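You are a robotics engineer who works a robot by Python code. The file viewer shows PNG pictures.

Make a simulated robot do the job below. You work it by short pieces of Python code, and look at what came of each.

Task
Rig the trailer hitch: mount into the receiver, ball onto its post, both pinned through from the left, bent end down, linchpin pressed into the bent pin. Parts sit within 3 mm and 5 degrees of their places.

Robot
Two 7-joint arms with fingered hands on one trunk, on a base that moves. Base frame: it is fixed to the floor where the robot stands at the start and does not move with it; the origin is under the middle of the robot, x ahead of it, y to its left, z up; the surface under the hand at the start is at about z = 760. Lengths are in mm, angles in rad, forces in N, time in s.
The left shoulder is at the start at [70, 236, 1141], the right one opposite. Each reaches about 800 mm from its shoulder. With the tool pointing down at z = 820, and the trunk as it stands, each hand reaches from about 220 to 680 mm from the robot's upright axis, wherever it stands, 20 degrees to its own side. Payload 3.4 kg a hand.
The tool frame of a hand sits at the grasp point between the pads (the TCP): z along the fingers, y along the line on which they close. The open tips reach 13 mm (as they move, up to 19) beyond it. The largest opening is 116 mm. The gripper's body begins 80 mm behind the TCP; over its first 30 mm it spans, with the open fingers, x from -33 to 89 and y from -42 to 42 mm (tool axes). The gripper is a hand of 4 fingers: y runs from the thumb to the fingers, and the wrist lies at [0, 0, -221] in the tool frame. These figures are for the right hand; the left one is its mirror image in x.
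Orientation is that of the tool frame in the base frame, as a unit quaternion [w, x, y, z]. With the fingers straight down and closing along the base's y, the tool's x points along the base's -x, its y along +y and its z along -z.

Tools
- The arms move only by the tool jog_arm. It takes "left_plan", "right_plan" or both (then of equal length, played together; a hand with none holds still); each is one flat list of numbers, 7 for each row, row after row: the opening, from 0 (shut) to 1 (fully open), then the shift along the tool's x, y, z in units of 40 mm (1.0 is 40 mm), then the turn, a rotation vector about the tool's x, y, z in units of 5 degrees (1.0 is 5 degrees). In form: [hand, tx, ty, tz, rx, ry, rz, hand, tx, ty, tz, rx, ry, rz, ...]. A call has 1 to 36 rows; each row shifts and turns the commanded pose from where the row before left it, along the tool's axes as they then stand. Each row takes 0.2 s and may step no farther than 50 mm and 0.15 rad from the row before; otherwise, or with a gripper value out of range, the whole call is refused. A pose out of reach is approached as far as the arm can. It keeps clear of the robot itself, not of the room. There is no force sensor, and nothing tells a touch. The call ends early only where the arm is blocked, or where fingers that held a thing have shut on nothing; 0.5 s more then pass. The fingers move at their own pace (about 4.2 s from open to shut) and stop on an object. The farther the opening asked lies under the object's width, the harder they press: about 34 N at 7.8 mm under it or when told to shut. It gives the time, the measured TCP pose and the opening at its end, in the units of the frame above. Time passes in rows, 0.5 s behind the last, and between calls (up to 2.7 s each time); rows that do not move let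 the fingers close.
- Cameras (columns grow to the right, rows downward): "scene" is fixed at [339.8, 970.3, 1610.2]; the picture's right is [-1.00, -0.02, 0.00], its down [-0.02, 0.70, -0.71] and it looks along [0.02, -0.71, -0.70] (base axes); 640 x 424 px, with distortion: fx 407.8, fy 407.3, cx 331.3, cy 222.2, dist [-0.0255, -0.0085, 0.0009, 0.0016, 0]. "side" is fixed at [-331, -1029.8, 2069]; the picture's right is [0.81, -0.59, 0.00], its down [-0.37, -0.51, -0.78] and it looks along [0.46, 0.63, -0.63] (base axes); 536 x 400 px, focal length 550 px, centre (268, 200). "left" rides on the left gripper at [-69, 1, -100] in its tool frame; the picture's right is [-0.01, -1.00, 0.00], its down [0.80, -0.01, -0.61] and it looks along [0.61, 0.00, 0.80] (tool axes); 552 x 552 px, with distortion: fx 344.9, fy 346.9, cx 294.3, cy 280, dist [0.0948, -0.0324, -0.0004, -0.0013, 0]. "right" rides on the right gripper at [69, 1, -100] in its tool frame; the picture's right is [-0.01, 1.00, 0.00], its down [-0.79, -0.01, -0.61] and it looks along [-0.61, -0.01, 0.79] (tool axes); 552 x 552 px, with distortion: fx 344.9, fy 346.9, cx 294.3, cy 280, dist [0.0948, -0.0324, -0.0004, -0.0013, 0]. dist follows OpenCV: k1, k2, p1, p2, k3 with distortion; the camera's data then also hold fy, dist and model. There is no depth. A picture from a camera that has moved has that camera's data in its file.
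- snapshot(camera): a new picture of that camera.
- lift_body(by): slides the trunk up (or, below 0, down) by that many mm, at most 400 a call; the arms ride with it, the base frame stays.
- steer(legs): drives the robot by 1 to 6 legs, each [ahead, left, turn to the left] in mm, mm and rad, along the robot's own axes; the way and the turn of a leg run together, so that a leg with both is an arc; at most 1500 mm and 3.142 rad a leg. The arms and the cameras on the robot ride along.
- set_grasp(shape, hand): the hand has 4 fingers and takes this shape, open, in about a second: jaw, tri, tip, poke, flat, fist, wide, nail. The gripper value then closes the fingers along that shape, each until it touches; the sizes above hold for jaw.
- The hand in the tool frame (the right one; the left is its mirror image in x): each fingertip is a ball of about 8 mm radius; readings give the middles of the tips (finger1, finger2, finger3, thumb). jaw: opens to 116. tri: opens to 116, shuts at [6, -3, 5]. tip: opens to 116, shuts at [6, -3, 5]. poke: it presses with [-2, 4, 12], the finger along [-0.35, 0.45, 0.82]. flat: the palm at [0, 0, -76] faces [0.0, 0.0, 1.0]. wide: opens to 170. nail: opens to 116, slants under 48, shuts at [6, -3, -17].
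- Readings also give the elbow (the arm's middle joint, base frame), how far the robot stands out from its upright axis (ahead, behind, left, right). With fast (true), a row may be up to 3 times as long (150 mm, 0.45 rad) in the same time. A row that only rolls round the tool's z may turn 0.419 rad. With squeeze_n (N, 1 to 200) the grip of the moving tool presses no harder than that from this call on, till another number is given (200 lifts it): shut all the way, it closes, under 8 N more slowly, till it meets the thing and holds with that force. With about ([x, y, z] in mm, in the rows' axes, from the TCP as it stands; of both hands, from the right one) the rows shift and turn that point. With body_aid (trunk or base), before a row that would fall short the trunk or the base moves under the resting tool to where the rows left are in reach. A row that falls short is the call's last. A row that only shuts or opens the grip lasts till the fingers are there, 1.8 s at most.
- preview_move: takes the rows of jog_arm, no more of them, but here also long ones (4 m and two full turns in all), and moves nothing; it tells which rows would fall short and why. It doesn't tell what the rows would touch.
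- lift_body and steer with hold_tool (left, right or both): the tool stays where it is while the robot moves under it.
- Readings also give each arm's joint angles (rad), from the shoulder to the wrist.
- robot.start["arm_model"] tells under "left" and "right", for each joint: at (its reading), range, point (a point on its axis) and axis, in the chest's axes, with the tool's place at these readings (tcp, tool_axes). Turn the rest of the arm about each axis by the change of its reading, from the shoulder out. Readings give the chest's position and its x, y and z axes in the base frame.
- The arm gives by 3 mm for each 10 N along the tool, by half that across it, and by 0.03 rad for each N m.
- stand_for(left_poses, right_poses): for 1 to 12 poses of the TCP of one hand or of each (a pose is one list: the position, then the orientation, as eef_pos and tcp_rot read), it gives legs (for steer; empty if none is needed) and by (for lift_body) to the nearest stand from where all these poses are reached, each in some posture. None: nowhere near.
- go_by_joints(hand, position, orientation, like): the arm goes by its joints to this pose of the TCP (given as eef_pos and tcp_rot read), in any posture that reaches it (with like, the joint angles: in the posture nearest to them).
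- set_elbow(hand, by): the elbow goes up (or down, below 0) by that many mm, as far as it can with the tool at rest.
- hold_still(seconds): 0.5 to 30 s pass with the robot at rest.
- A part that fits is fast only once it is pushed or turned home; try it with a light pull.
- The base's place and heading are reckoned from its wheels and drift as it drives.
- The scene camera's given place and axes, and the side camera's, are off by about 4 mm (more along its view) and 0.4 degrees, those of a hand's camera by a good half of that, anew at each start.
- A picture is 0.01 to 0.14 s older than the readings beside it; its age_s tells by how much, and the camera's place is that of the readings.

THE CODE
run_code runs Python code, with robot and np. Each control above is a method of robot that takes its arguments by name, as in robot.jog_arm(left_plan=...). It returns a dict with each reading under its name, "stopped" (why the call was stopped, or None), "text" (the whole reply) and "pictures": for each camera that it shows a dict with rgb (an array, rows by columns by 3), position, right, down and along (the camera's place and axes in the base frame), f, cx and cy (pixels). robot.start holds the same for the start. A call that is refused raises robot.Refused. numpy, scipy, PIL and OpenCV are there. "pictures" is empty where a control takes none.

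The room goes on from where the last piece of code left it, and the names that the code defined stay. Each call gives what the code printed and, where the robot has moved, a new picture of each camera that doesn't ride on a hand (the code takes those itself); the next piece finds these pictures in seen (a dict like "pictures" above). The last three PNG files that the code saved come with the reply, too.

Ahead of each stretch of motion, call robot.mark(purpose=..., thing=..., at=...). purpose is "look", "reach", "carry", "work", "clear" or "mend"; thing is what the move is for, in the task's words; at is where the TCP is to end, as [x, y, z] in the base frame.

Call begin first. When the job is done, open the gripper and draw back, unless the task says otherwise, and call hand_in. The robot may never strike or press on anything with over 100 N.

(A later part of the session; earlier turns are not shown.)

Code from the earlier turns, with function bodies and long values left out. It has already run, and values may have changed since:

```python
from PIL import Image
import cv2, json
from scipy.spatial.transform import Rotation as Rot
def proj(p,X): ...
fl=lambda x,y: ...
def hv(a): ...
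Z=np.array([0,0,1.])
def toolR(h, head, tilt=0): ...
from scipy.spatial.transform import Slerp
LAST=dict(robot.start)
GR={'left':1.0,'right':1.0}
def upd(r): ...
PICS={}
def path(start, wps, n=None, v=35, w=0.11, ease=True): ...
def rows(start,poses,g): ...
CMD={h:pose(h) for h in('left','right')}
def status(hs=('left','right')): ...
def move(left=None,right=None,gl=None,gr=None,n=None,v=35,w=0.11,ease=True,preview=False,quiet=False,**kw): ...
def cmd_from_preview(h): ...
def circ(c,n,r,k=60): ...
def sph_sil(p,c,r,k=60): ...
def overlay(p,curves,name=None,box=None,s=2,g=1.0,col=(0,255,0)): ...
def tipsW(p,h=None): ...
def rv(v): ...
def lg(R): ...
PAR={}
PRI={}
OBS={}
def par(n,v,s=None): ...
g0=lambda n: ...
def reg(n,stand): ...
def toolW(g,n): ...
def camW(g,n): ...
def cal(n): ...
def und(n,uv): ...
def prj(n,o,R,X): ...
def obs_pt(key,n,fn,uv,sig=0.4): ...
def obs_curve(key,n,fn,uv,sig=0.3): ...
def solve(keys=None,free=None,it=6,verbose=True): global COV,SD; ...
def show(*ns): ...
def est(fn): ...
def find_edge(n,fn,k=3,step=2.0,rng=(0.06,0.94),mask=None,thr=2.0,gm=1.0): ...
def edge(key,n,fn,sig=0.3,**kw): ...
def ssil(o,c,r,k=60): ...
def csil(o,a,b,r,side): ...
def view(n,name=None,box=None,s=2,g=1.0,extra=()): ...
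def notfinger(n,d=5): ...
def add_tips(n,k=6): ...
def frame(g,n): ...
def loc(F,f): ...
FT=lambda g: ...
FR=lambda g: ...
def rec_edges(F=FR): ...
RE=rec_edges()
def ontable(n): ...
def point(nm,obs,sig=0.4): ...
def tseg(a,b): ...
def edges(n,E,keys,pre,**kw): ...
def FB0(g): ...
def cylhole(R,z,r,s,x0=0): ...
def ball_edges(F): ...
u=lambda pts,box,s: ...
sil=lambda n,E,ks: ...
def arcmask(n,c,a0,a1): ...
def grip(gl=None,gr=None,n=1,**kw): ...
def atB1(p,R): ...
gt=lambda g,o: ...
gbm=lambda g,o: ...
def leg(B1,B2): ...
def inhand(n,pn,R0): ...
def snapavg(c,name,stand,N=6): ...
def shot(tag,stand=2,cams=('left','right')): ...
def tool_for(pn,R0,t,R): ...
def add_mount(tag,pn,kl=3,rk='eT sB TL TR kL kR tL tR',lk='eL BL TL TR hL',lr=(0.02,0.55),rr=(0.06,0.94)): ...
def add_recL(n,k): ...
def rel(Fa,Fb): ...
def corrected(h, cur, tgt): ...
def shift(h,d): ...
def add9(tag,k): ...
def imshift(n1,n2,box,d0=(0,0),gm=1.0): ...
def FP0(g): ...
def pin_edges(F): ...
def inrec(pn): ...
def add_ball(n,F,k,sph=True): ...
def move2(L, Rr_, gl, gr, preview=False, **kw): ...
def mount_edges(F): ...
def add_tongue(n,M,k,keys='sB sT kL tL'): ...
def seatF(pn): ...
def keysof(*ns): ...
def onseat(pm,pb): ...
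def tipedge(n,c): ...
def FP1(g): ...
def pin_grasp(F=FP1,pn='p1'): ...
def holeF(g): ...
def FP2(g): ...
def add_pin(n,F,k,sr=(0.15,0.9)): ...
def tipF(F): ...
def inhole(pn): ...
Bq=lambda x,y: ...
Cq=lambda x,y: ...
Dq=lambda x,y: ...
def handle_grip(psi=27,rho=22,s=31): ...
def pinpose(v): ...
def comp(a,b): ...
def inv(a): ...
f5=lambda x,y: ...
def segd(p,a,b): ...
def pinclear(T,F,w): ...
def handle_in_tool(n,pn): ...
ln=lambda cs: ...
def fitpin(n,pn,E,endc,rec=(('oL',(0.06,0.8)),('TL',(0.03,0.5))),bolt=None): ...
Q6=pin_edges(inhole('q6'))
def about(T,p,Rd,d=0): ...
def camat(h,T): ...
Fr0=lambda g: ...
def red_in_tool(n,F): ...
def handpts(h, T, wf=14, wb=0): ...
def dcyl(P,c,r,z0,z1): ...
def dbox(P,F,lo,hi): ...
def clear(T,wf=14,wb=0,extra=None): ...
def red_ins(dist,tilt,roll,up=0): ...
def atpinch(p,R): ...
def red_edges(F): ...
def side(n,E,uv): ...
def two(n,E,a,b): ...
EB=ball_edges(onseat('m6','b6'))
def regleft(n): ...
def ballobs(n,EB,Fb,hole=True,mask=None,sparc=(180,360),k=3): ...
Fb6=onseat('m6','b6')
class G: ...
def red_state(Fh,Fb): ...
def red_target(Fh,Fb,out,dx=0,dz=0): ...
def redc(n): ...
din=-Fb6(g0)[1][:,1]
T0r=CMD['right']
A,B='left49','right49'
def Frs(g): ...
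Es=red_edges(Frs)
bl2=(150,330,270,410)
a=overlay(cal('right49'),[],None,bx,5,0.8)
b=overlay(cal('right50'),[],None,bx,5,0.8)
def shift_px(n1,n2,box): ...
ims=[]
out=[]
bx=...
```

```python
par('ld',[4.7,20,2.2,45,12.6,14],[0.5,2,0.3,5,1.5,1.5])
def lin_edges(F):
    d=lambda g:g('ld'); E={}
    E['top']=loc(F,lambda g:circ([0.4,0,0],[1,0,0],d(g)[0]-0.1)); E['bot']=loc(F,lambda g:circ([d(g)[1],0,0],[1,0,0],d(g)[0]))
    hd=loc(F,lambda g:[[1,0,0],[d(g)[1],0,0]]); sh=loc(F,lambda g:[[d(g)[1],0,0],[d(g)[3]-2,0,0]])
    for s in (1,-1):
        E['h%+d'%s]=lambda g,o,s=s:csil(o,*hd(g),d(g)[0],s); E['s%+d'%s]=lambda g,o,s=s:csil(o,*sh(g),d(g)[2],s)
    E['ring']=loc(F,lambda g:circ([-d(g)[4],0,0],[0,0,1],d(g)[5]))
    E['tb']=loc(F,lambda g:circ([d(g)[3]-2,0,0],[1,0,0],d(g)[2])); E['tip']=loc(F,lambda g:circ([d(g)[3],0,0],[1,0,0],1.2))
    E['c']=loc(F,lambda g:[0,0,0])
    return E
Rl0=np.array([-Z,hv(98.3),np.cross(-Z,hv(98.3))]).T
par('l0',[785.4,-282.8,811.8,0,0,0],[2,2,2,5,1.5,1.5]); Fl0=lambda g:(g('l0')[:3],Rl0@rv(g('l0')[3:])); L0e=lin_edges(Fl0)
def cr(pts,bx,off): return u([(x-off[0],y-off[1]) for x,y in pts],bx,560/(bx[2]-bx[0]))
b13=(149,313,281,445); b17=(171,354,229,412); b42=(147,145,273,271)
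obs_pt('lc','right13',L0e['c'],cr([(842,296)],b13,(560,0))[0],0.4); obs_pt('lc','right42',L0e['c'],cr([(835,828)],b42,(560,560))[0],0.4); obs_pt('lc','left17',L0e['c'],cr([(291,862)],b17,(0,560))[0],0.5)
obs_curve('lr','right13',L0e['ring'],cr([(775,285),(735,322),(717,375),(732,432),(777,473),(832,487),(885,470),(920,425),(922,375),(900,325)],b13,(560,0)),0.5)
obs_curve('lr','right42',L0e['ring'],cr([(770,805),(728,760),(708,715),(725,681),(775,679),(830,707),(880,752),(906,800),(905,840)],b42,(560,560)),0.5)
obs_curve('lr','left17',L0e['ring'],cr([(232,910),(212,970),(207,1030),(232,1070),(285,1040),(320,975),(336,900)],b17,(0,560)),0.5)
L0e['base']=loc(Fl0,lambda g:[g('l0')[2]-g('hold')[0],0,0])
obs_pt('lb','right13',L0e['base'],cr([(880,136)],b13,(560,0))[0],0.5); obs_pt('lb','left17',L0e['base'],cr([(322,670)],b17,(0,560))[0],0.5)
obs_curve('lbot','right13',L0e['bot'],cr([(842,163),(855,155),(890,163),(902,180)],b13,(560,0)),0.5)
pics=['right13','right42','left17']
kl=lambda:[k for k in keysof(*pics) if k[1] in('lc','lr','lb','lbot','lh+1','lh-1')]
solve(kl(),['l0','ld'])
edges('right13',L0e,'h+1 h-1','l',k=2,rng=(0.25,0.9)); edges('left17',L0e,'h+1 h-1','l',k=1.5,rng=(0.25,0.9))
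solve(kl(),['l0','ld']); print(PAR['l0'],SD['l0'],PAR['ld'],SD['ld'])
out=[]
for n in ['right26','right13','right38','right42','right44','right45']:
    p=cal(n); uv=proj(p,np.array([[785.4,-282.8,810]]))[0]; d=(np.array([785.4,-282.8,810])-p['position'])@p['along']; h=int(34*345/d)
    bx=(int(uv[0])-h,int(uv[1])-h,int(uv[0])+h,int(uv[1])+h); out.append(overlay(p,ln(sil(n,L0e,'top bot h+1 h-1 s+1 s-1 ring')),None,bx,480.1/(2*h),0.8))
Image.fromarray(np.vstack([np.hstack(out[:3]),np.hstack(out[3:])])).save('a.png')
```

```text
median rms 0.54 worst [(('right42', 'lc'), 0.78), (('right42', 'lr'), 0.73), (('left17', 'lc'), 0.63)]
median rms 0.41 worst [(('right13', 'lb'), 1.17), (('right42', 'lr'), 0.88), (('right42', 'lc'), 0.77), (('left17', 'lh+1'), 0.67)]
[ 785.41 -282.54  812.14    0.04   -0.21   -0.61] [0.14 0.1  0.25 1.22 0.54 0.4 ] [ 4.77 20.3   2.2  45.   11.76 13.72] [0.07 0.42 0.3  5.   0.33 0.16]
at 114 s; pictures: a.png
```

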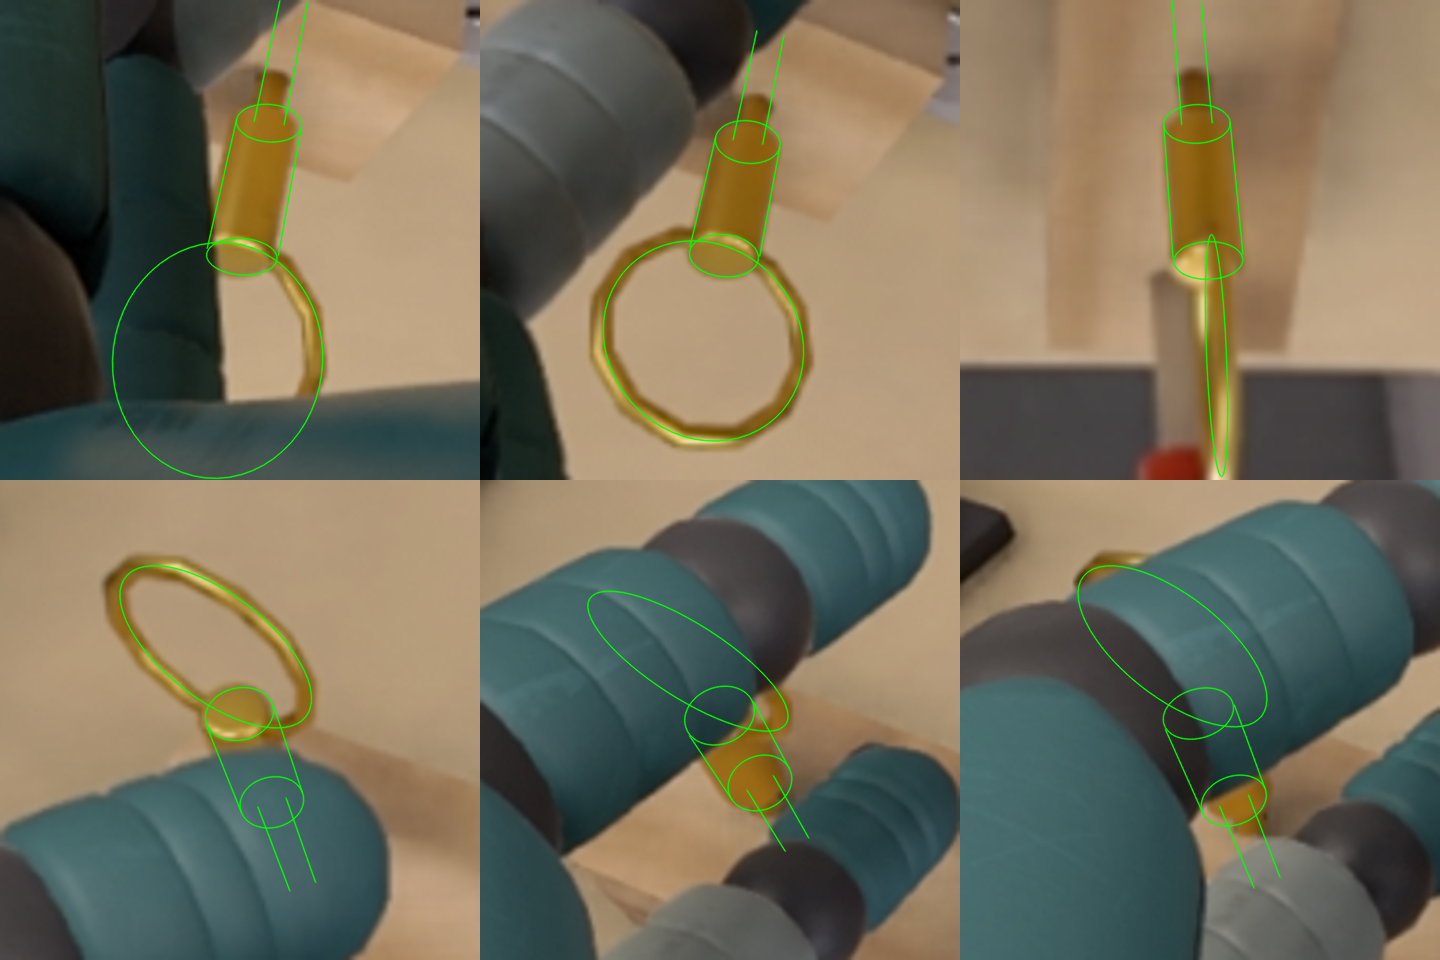

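```python
PN=np.array([18.9,0,4.5]); Rl=toolR('right',278.3,6)
lin_g=(np.array([785.4,-282.5,805.0])-Rl@PN,Rl)
c0=CMD['right']; sl=Slerp([0,1],Rot.from_matrix([c0[1],Rl]))
Wr=[(c0[0]-din*12-c0[1][:,2]*30,c0[1]),(np.array([600.,-100,935]),sl(0.25).as_matrix()),(np.array([700.,-205,925]),sl(0.7).as_matrix()),(lin_g[0]+[-6,5,68],Rl),(lin_g[0]+Z*36,Rl),(lin_g[0]+Z*12,Rl)]
rel0=(c0[0]-din*1.0,c0[1])
P=[rel0,rel0,rel0]+path(rel0,Wr,17); gs=[0.2,0.22,0.24]+[0.25]*17
for w in P[2:]: print(w[0].round(),clear(w,27,27))
print(robot.preview_move(right_plan=rows(CMD['right'],P,gs))['text'])
```

```text
[ 571. -103.  846.] {'glass': 49, 'ball': 1, 'rec': 2, 'table': 64, 'left': 55}
[572. -94. 855.] {'glass': 47, 'ball': 12, 'rec': 10, 'table': 73, 'left': 49}
[575. -84. 873.] {'glass': 51, 'ball': 13, 'rec': 21, 'table': 92, 'left': 46}
[583. -88. 905.] {'glass': 72, 'ball': 13, 'rec': 40, 'table': 124, 'left': 56}
[595. -96. 932.] {'glass': 99, 'ball': 25, 'rec': 64, 'table': 152, 'left': 69}
[ 608. -107.  935.] {'glass': 115, 'ball': 24, 'rec': 67, 'table': 156, 'left': 74}
[ 626. -124.  934.] {'glass': 135, 'ball': 26, 'rec': 61, 'table': 155, 'left': 82}
[ 647. -146.  932.] {'glass': 160, 'ball': 29, 'rec': 58, 'table': 154, 'left': 88}
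[ 668. -170.  930.] {'glass': 187, 'ball': 43, 'rec': 56, 'table': 153, 'left': 95}
[ 689. -193.  927.] {'glass': 212, 'ball': 64, 'rec': 57, 'table': 150, 'left': 103}
[ 708. -214.  923.] {'glass': 236, 'ball': 82, 'rec': 66, 'table': 147, 'left': 112}
[ 729. -238.  917.] {'glass': 262, 'ball': 104, 'rec': 80, 'table': 142, 'left': 123}
[ 750. -261.  908.] {'glass': 289, 'ball': 129, 'rec': 98, 'table': 133, 'left': 133}
[ 768. -281.  897.] {'glass': 310, 'ball': 151, 'rec': 116, 'table': 122, 'left': 139}
[ 781. -294.  882.] {'glass': 321, 'ball': 165, 'rec': 122, 'table': 109, 'left': 141}
[ 787. -300.  858.] {'glass': 321, 'ball': 172, 'rec': 105, 'table': 84, 'left': 135}
[ 788. -301.  835.] {'glass': 317, 'ball': 169, 'rec': 89, 'table': 61, 'left': 128}
[ 788. -301.  823.] {'glass': 314, 'ball': 167, 'rec': 81, 'table': 50, 'left': 126}
every row is in reach
right fingertips at the last pose, as now bent (base frame): [[792.0, -281.0, 818.0], [806.0, -318.0, 821.0], [777.0, -322.0, 820.0], [779.0, -283.0, 818.0]]
at 114 s; pictures: scene, side
```

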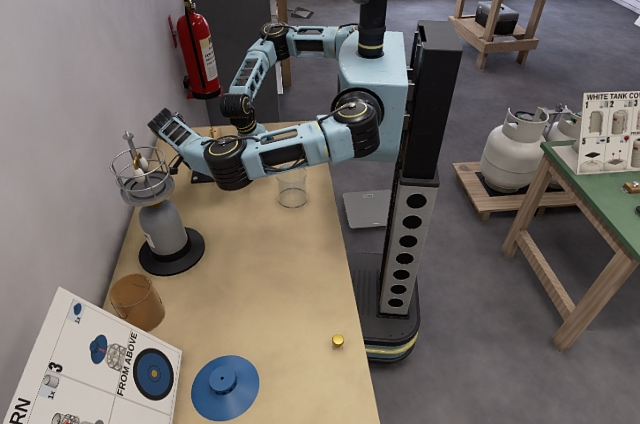

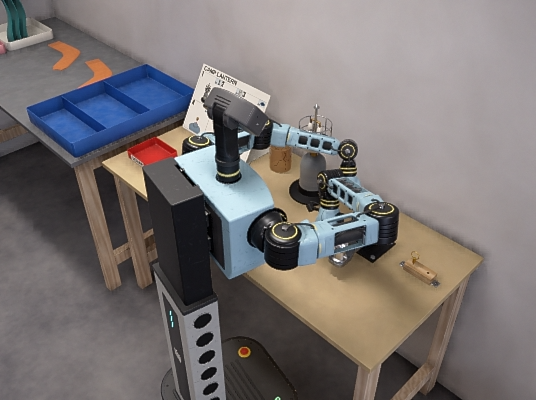

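```python
robot.mark(purpose='clear',thing='red pin for the ball',at=c0[0].tolist())
r=grip(gr=0.21)
robot.mark(purpose='reach',thing='linchpin',at=lin_g[0].tolist())
r=move(right=Wr,gr=[0.22]+[0.24]*17,n=18); print(LAST['right_fingertips'])
shot('51')
overlay(cal('left51'),ln(sil('left51',Q6,'h+1 h-1 end')+sil('left51',RE,'oL')),'a.png',None,2,0.8)
overlay(cal('right51'),ln(sil('right51',L0e,'top bot ring'))+[PAR[b][None] for b in ('hscrew','htab','bFR','bNR')],'b.png',None,2,0.9)
```

```text
right pos [ 570.6 -103.3  845.9] err [-0.24  0.76  0.1 ] rot err [ 0.01 -0.02 -0.26] w 22.5 q [ 1.54  0.28 -1.79  1.72 -1.49  1.67 -1.95] elbow [ 529.6 -328.4 1123.5]
t 114.5 stopped None chest [213.0, -20.5, 1137.9]
right [[18.9, 19.4, 5.3], [-19.2, 19.3, 5.1], [-18.8, -19.8, 5.3], [19.3, -20.0, 5.1]]
right pos [ 786.9 -301.   823. ] err [-1.15 -0.37 -0.45] rot err [0.06 0.04 0.15] w 25.9 q [ 1.46  0.53 -1.7   1.07 -1.66  1.4  -2.79] elbow [ 504.8 -388.  1106.5]
t 118.6 stopped None chest [213.9, -19.5, 1139.4]
[[18.7, 22.0, 5.1], [-19.2, 21.9, 5.4], [-19.1, -21.2, 5.3], [19.4, -21.7, 4.7]]
at 119 s; pictures: scene, side, a.png, b.png
```

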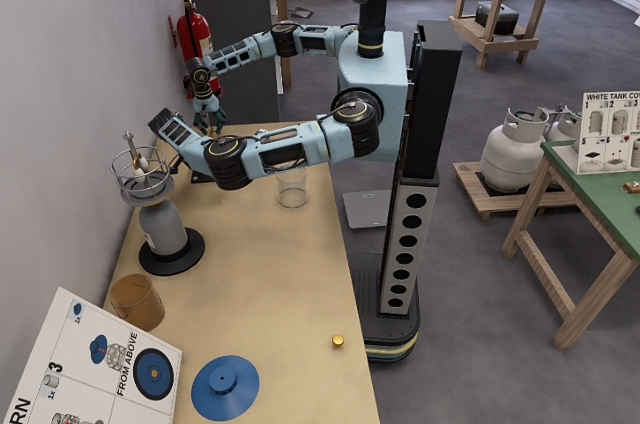

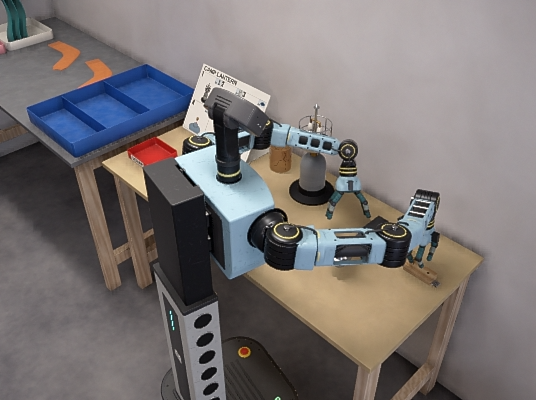

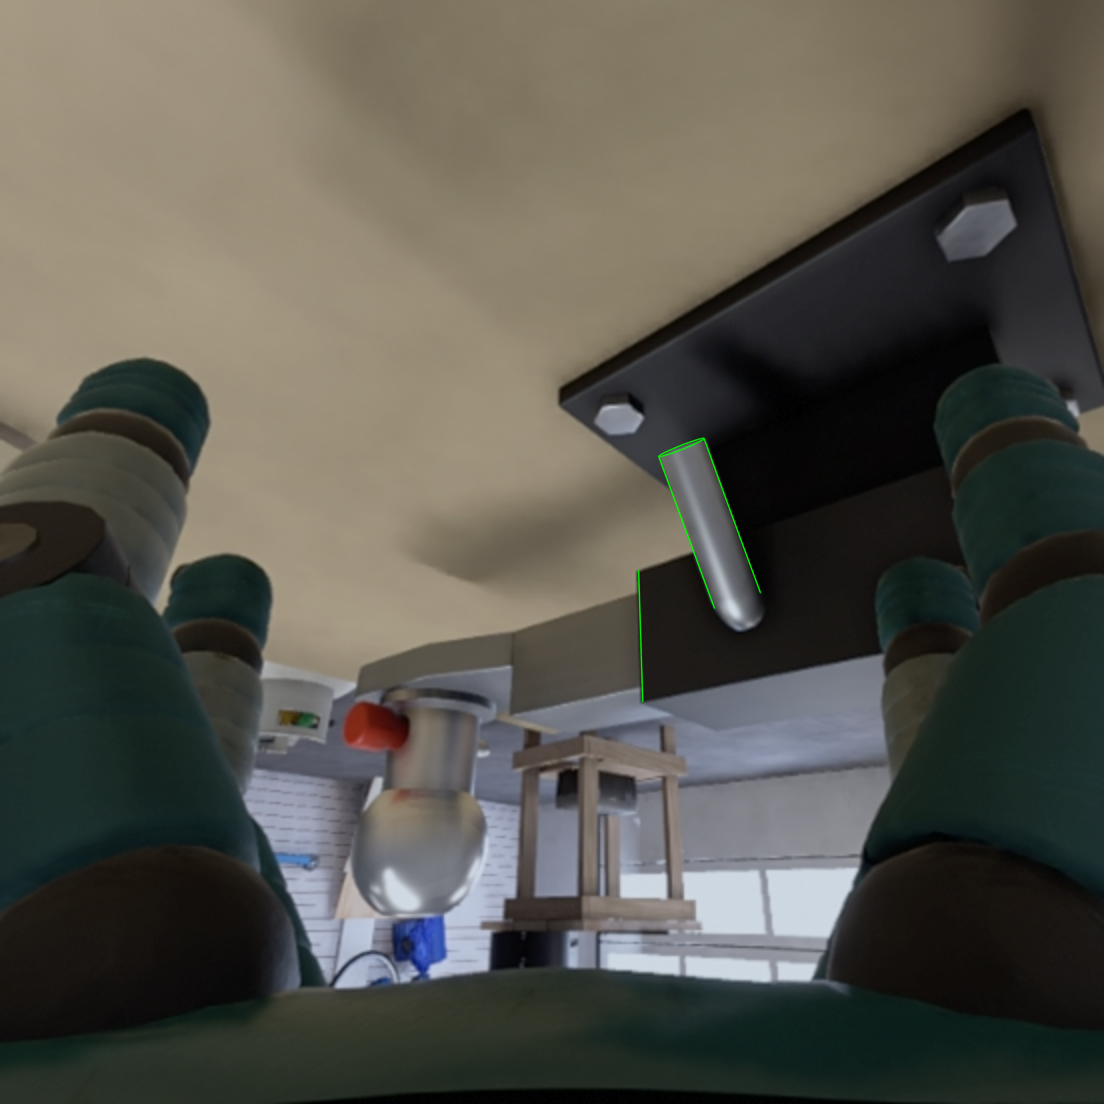

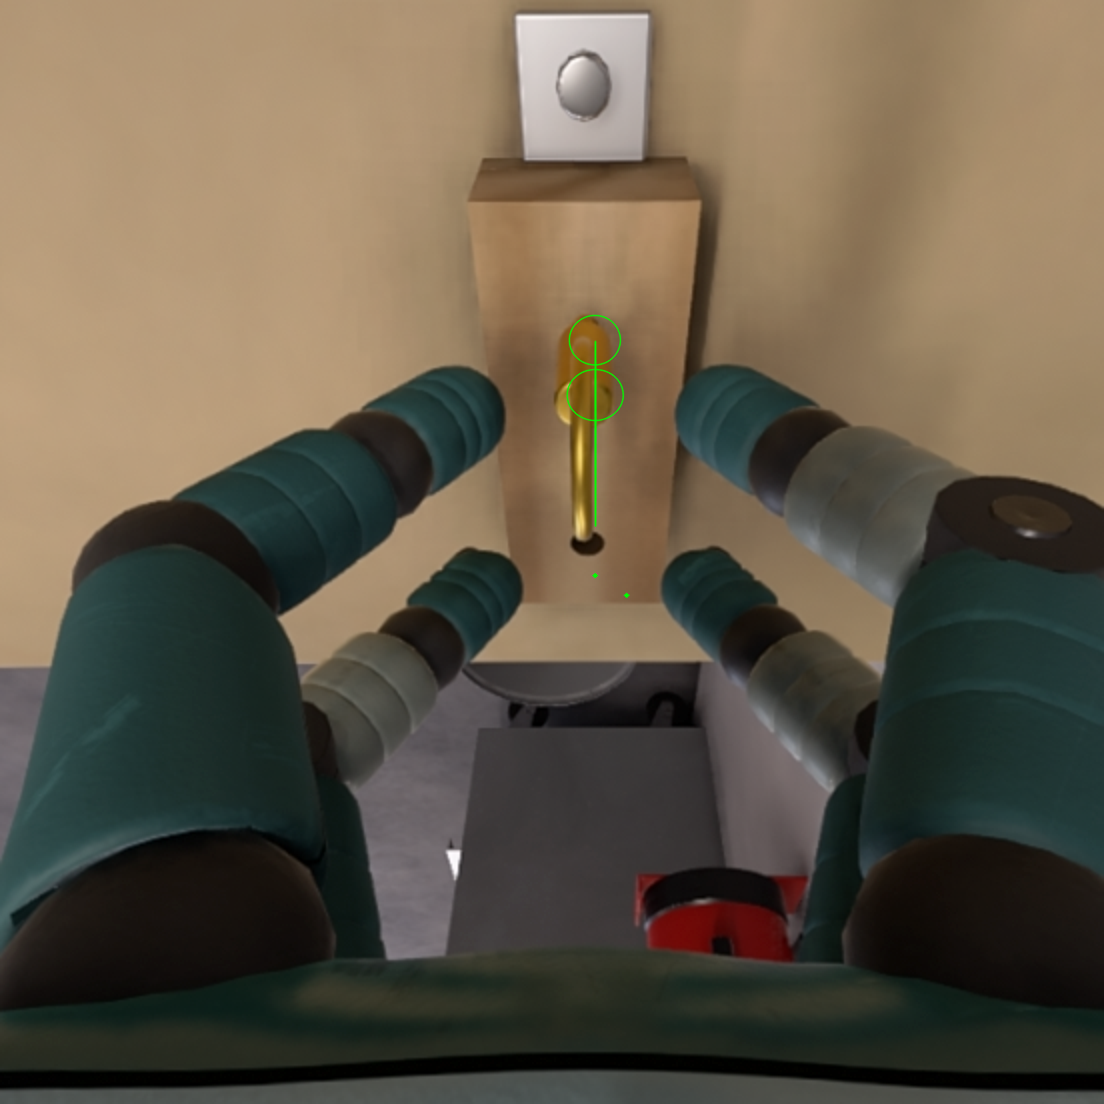

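```python
bq=(262,145,322,290)
overlay(cal('right51'),[],'a.png',bq,9,0.8)
```

```text
at 119 s; pictures: a.png
```

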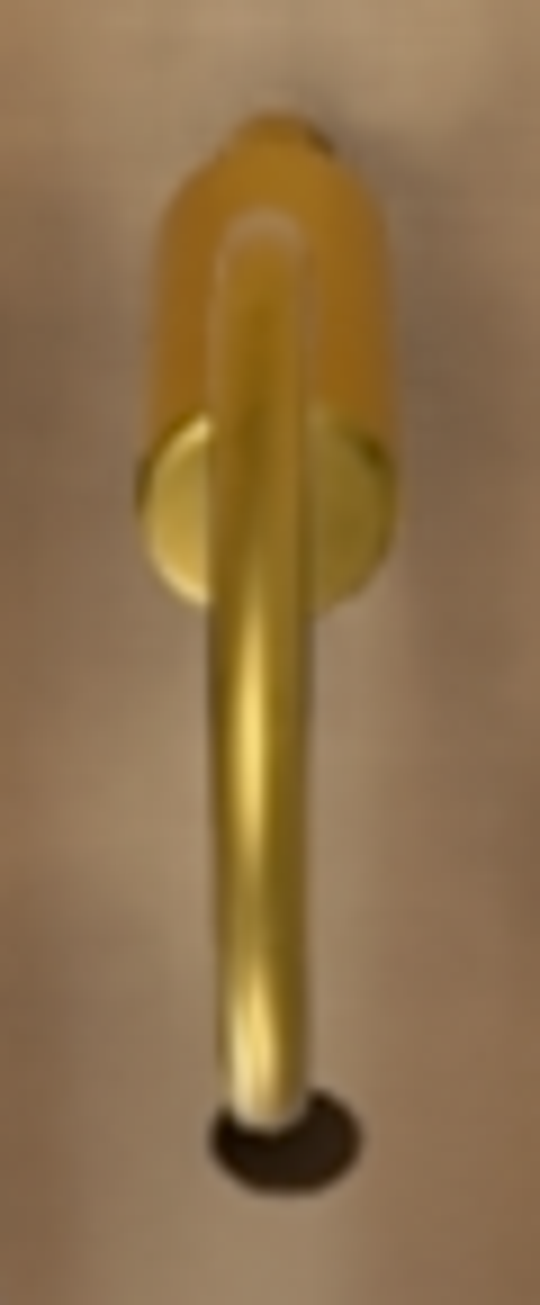

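```python
B='right51'; PRI['v_'+B][1][:]=[1.2,1.2,0.7,0.15,0.15,0.15]; PAR['v_'+B][0]=2
obs_curve('ltop',B,L0e['top'],u([(138,505),(155,450),(200,412),(150,565),(200,608),(330,610),(380,568),(397,510),(380,450),(335,412)],bq,9),0.4)
obs_curve('lbot',B,L0e['bot'],u([(165,225),(190,180),(222,153),(335,160),(368,195),(388,240)],bq,9),0.5)
obs_pt('rhole',B,lambda g:np.array([*(Fr0(g)[0]+Fr0(g)[1][:,0]*47.5)[:2],g('hold')[0]]),u([(286,1138)],bq,9)[0],0.4)
solve(keysof(B),['v_'+B]); print(PAR['v_'+B],SD['v_'+B])
t,R=toolW(g0,B); F=Fl0(g0); tgt=F[0]+F[1][:,0]*7; tips=np.array(LAST['right_fingertips']); pn=np.array([19.0,0.2,4.5])
dcor=tgt-(t+R@pn); print('needed shift',dcor,R.T@dcor)
view(B,'a.png',bq,9,0.8,extra=sil(B,L0e,'ring'))
```

```text
median rms 0.69 worst [(('right51', 'rhole'), 0.7), (('right51', 'ltop'), 0.69)]
[ 1.59  1.39 -0.33 -0.07  0.04 -0.16] [0.11 0.3  0.49 0.13 0.14 0.13]
needed shift [ -1.15  -0.88 -11.15] [ 0.46 -1.26 11.16]
at 119 s; pictures: a.png
```

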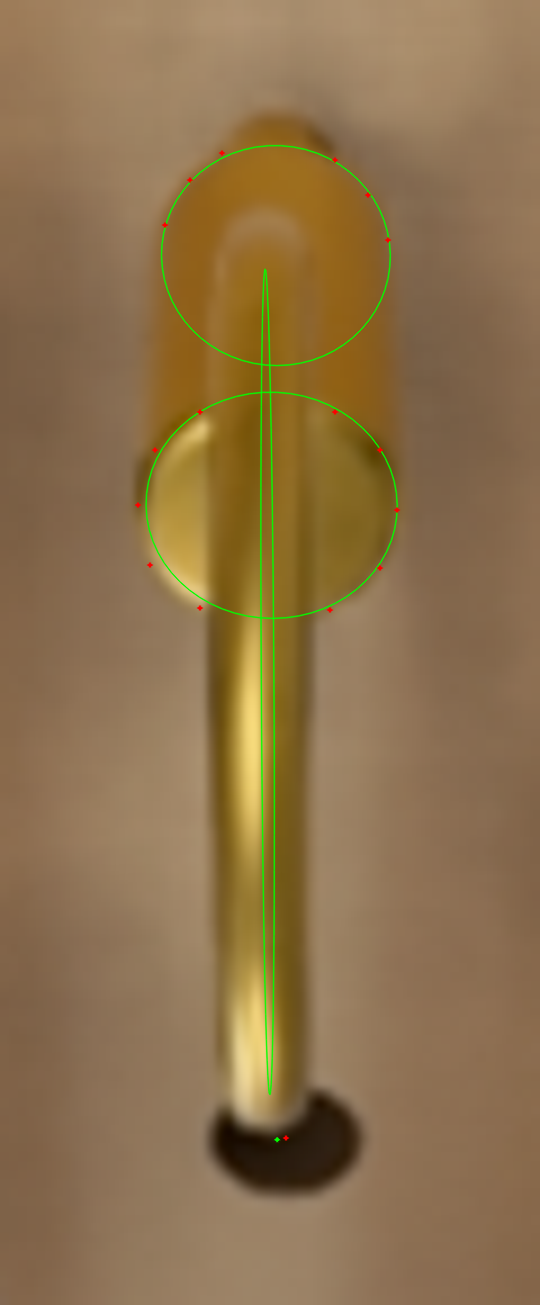

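```python
T=(CMD['right'][0]+dcor,Rl)
robot.mark(purpose='reach',thing='linchpin',at=T[0].tolist())
P=path(CMD['right'],[T],2)+[T,T]
pl=rows(CMD['right'],P[:3],[0.2,0.16,0.0]); pl[-6:]=[0]*6
r=upd(robot.jog_arm(right_plan=pl,squeeze_n=15)); CMD['right']=T; GR['right']=0.0
status(['right']); print(LAST['right_fingertips'])
shot('52')
overlay(cal('right52'),[],'b.png',(200,120,400,320),5,0.9)
```

```text
right pos [ 788.1 -301.4  811.7] err [ 1.2   0.12 -0.6 ] rot err [0.06 0.04 0.15] w 3.9 q [ 1.44  0.52 -1.71  1.06 -1.67  1.37 -2.79] elbow [ 504.1 -390.1 1103.8]
t 121.3 stopped None chest [214.0, -19.5, 1139.4]
[[19.7, 9.7, 4.2], [-18.3, 5.5, 5.6], [-18.8, -4.5, 5.3], [18.9, -11.6, 3.9]]
at 121 s; pictures: scene, side, b.png
```

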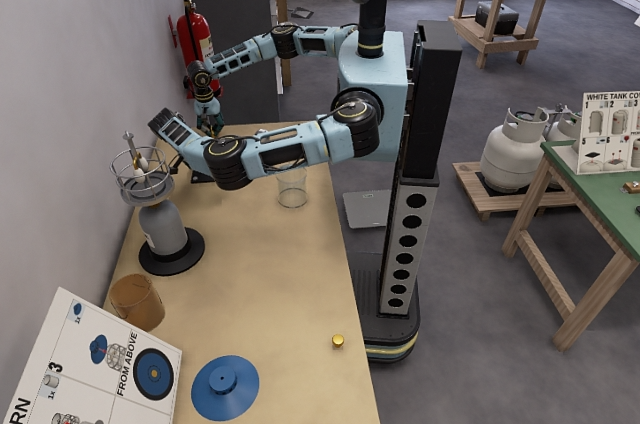

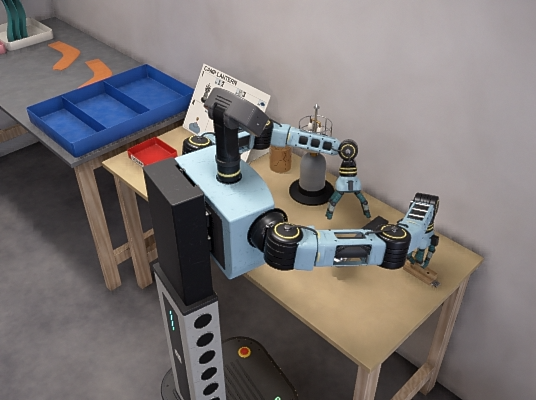

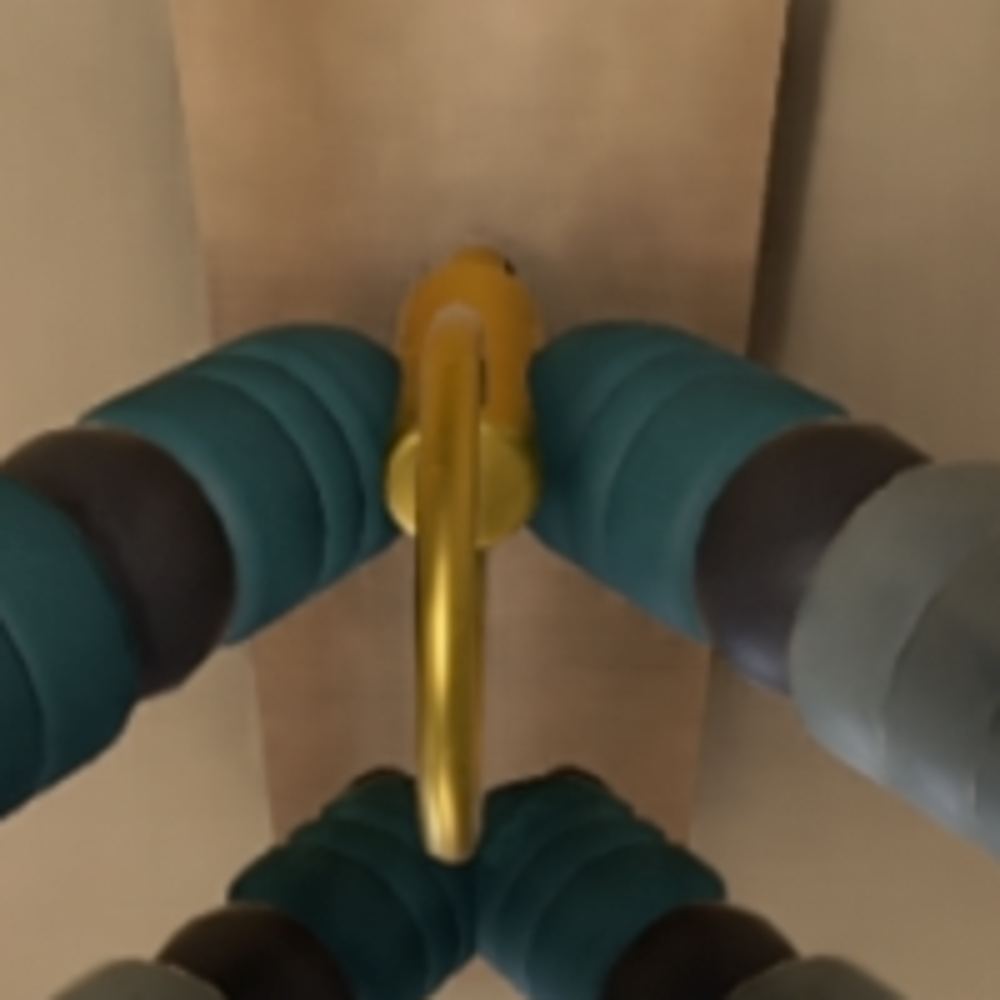

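```python
Fp=pinpose([3.5,0,-0.3,90,0,0]); xh=Fp[0]+Fp[1]@[63.05,-6.32,0]; print(xh)
c0=CMD['right']; W0=(c0[0]+Z*28,Rl); Tl=(xh+Z*58-Rl@PN+[-0.8,-0.8,0],Rl)
P=[(c0[0]+Z*d,Rl) for d in (4,13,28)]+path(W0,[(c0[0]+[-6,14,62],Rl),(Tl[0]+[18,-45,2],Rl),Tl],8)
print([clear(w,0,7) for w in P[-3:]])
robot.mark(purpose='carry',thing='linchpin',at=Tl[0].tolist())
r=upd(robot.jog_arm(right_plan=rows(c0,P,0.0)))
if r['stopped']: print(r['text']); CMD['right']=cmd_from_preview('right')[:2]
else: CMD['right']=Tl
status(); print(LAST['right_fingertips'])
shot('53',2,('left','right','side'))
overlay(cal('left53'),[],'a.png',None,2,0.8)
overlay(cal('right53'),ln(sil('right53',Q6,'s+1 s-1 tip xo')+sil('right53',RE,'oT TR TL'))+[PAR[b][None] for b in ('bFR','bNR')],'b.png',None,2,0.9)
```

```text
[ 737.54 -165.02  840.19]
[{'glass': 259, 'ball': 108, 'rec': 57, 'table': 133, 'left': 96}, {'glass': 242, 'ball': 97, 'rec': 44, 'table': 132, 'left': 81}, {'glass': 233, 'ball': 91, 'rec': 39, 'table': 131, 'left': 74}]
left pos [726.9 -24.1 850.6] err [-1.1  0.9  0.6] rot err [ 0.14  0.09 -0.33] w 115.1 q [ 1.38  0.38 -1.55  1.18 -1.27  1.33  0.22] elbow [ 560.8  270.2 1094. ]
right pos [ 739.6 -182.7  904. ] err [ 0.21  1.25 -0.64] rot err [ 0.07 -0.12  0.16] w 3.9 q [ 1.61  0.46 -1.67  1.39 -1.6   1.56 -2.42] elbow [ 512.8 -370.6 1149.6]
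t 124.0 stopped None chest [213.1, -20.0, 1140.4]
[[19.7, 9.7, 4.2], [-18.3, 5.5, 5.6], [-18.8, -4.5, 5.3], [18.9, -11.6, 3.9]]
at 124 s; pictures: scene, side, a.png, b.png
```

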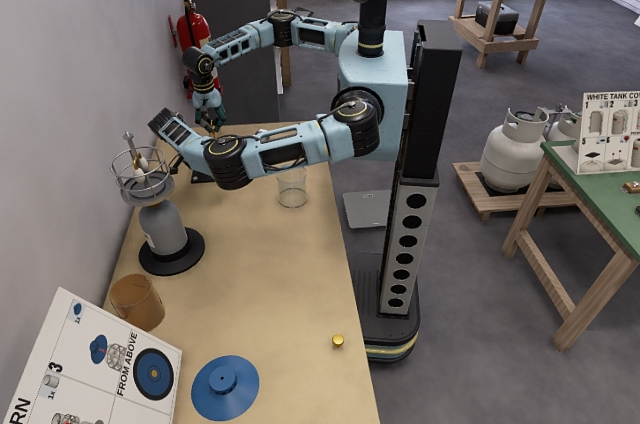

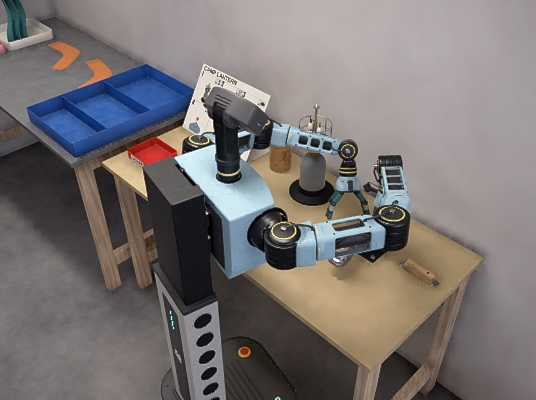

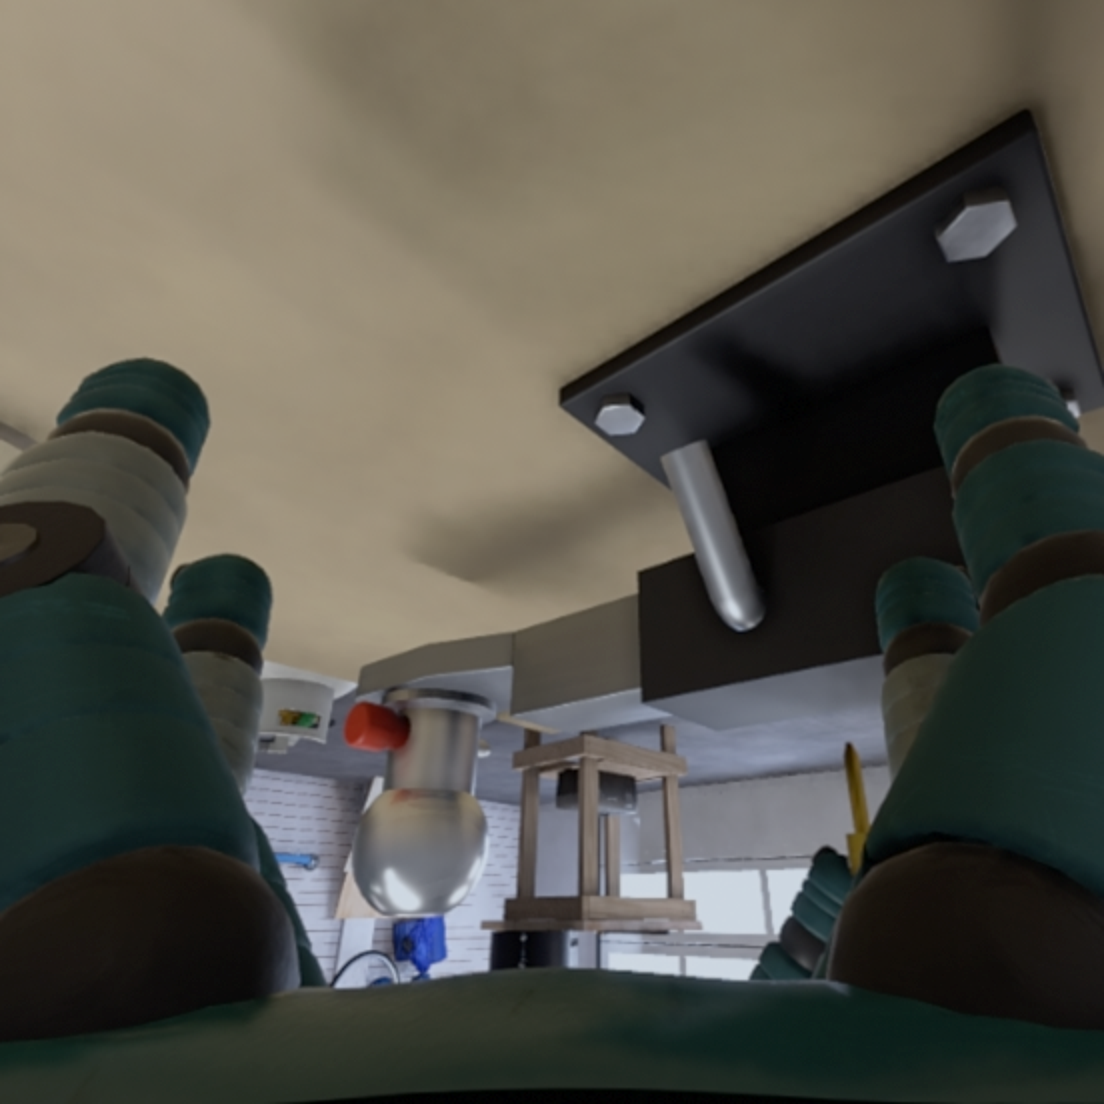

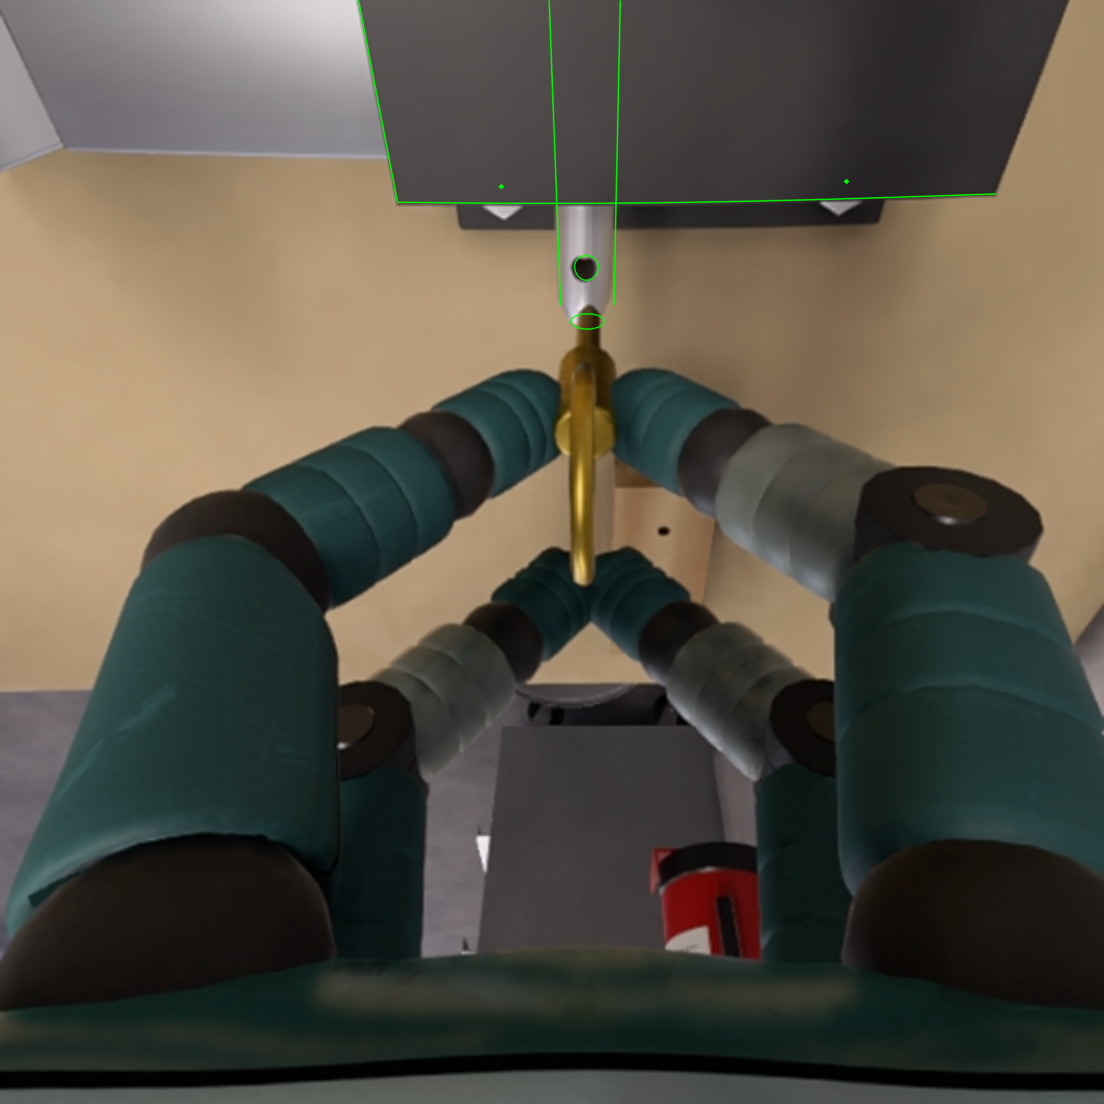

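```python
bq=(262,95,322,240); bl3=(400,355,450,445)
overlay(cal('right53'),[],'a.png',bq,9,0.8); overlay(cal('left53'),[],'b.png',bl3,12,0.8)
```

```text
at 124 s; pictures: a.png, b.png
```

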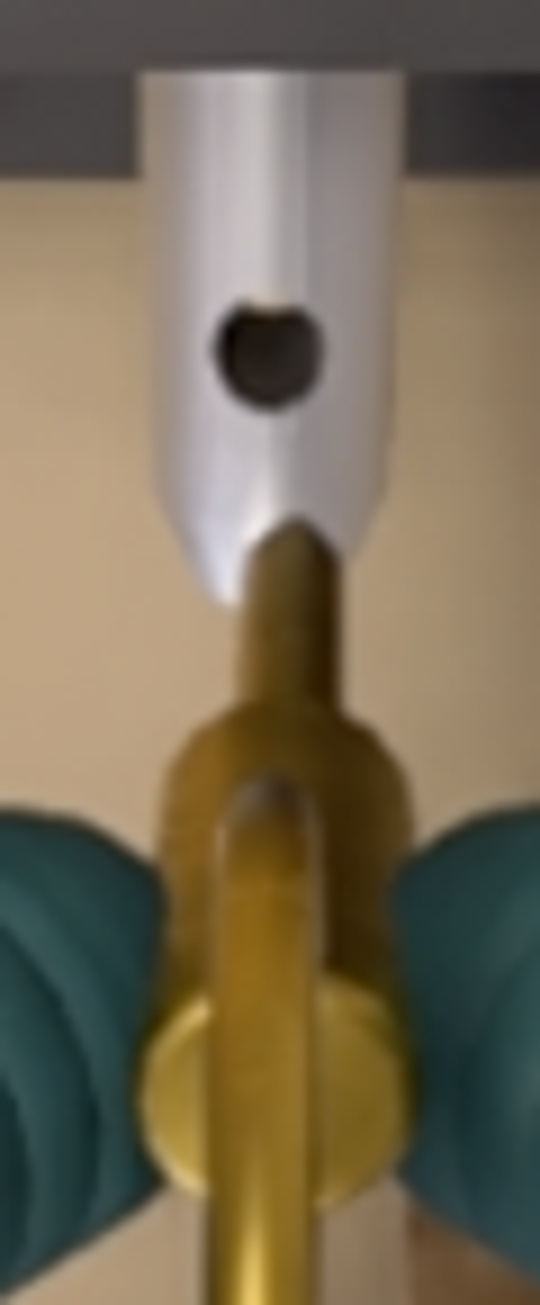

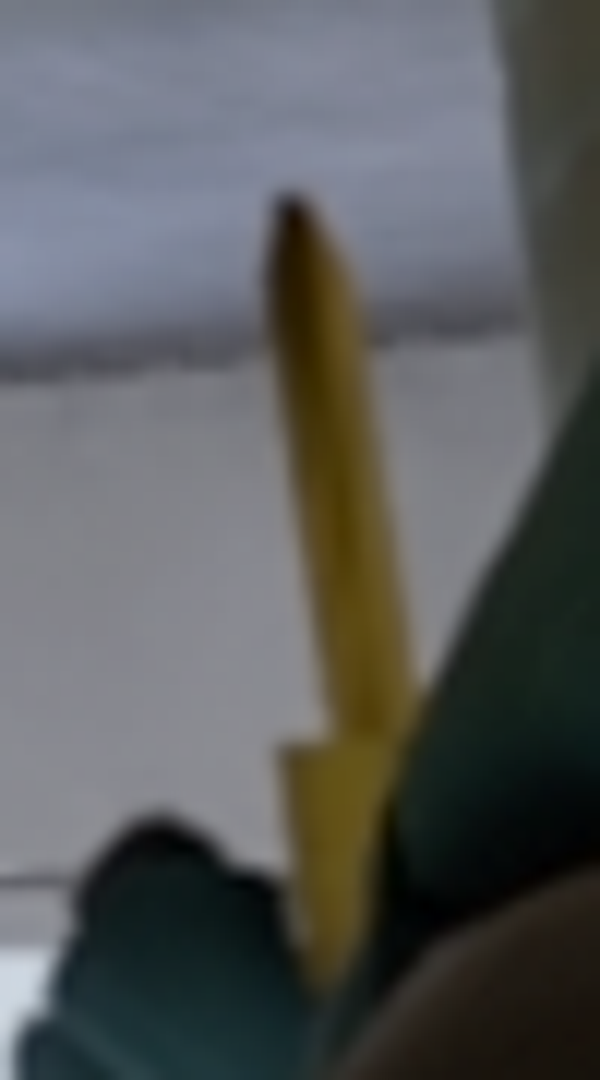

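```python
A,B='left53','right53'
for n in (A,B): PRI['v_'+n][1][:]=[0.8,0.8,0.7,0.15,0.15,0.15]
Rlh=Rl.T@Rl0; par('lh',[*(PN-Rlh[:,0]*7+[0,-0.8,0]),0,0,0],[1.2,1,1.2,3,2,2]); Flh=inhand(B,'lh',Rlh); Lh=lin_edges(Flh)
def lin_tip(F): return loc(F,lambda g:[g('ld')[3],0,0])
par('q7',[3.5,0,-0.4,90,0,0],[3,0.3,0.2,3,0.5,0.5]); Q7=pin_edges(inhole('q7'))
regleft(A); point('bFL',[(A,fl(978,230))],0.6); point('bNL',[(A,fl(620.5,419))],0.6)
edges(A,Q7,'h+1 h-1','p',k=2.5,rng=(0.1,0.95),gm=0.7)
def regright(n):
    edge('roT',n,RE['oT'],k=3); edge('rTR',n,RE['TR'],k=3); edge('rfT',n,RE['fT'],k=3)
regright(B)
edge('pxo',B,Q7['xo'],k=2,rng=(0,1),step=1.2,mask=lambda q:q[1]>130); two(B,Q7,u([(140,100),(141,160),(156,470)],bq,9),u([(406,100),(405,160),(388,470)],bq,9))
obs_curve('ltop',B,Lh['top'],u([(139,1095),(155,1040),(200,996),(155,1158),(200,1198),(335,1203),(390,1165),(413,1100),(395,1030),(345,990)],bq,9),0.4)
obs_curve('lbot',B,Lh['bot'],u([(166,785),(190,745),(228,714),(350,716),(385,745),(408,790)],bq,9),0.4)
obs_pt('ltip',B,lin_tip(Flh),u([(297,532)],bq,9)[0],0.5)
obs_pt('ltip',A,lin_tip(Flh),u([(289,190)],bl3,12)[0],0.4)
for k in ('es+1','es-1'): OBS[(B,'p'+k)]=OBS.pop((B,k))
two(B,Lh,u([(243,600),(240,690)],bq,9),u([(343,600),(343,690)],bq,9))
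two(A,Lh,u([(272,330),(300,530),(328,715)],bl3,12),u([(361,320),(392,510),(418,680)],bl3,12))
obs_curve('lbot',A,Lh['bot'],u([(285,748),(320,743),(370,736)],bl3,12),0.4)
obs_curve('lr',B,Lh['ring'],[fl(582.5,500),fl(582.5,560),fl(584,400)],0.5)
fr=['lh','ld','q7','v_'+A,'v_'+B]
solve(keysof(A,B)+kl(),fr+['l0'])
for k in fr: print(k,PAR[k],SD[k])
def lin_state(Flh,qn):
    F=Flh(g0); p=inhole(qn)(g0); o=p[0]+p[1]@[PAR['pd'][4],-PAR['pd'][0],0]; M=np.array([p[1][:,2],-p[1][:,0],-p[1][:,1]])
    print('tip rel hole (X,Y,up)',M@(F[0]+F[1][:,0]*PAR['ld'][3]-o),'head bottom',M@(F[0]+F[1][:,0]*PAR['ld'][1]-o),'dir deg',np.degrees(M@F[1][:,0])[:2],'ring',np.degrees(M@F[1][:,1])[0])
lin_state(Flh,'q7')
view(B,'a.png',bq,9,0.8,extra=sil(B,Q7,'xi tip')); view(A,'b.png',(300,200,450,445),4.5,0.8,extra=sil(A,Q7,'end'))
```

```text
median rms 0.20500000000000002 worst [(('right13', 'lb'), 1.14), (('right42', 'lr'), 0.89), (('right42', 'lc'), 0.83), (('left17', 'lh+1'), 0.7)]
lh [19.07 -0.79 -3.    0.68 -0.8  -0.44] [0.22 0.05 0.41 0.56 0.11 0.44]
ld [ 4.8  19.93  2.14 45.47 11.82 13.72] [0.05 0.31 0.06 0.44 0.32 0.16]
q7 [ 4.13  0.05 -0.41 88.56  0.06 -0.38] [0.22 0.15 0.19 0.54 0.47 0.19]
v_left53 [ 0.31 -0.39 -0.26  0.08  0.03  0.05] [0.26 0.28 0.21 0.13 0.1  0.12]
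v_right53 [ 0.08  0.39 -0.22 -0.   -0.   -0.01] [0.15 0.15 0.19 0.14 0.13 0.1 ]
tip rel hole (X,Y,up) [ 1.73  0.17 19.77] head bottom [ 1.98  0.36 45.31] dir deg [-0.56 -0.43] ring 0.14164196333219048
at 124 s; pictures: a.png, b.png
```

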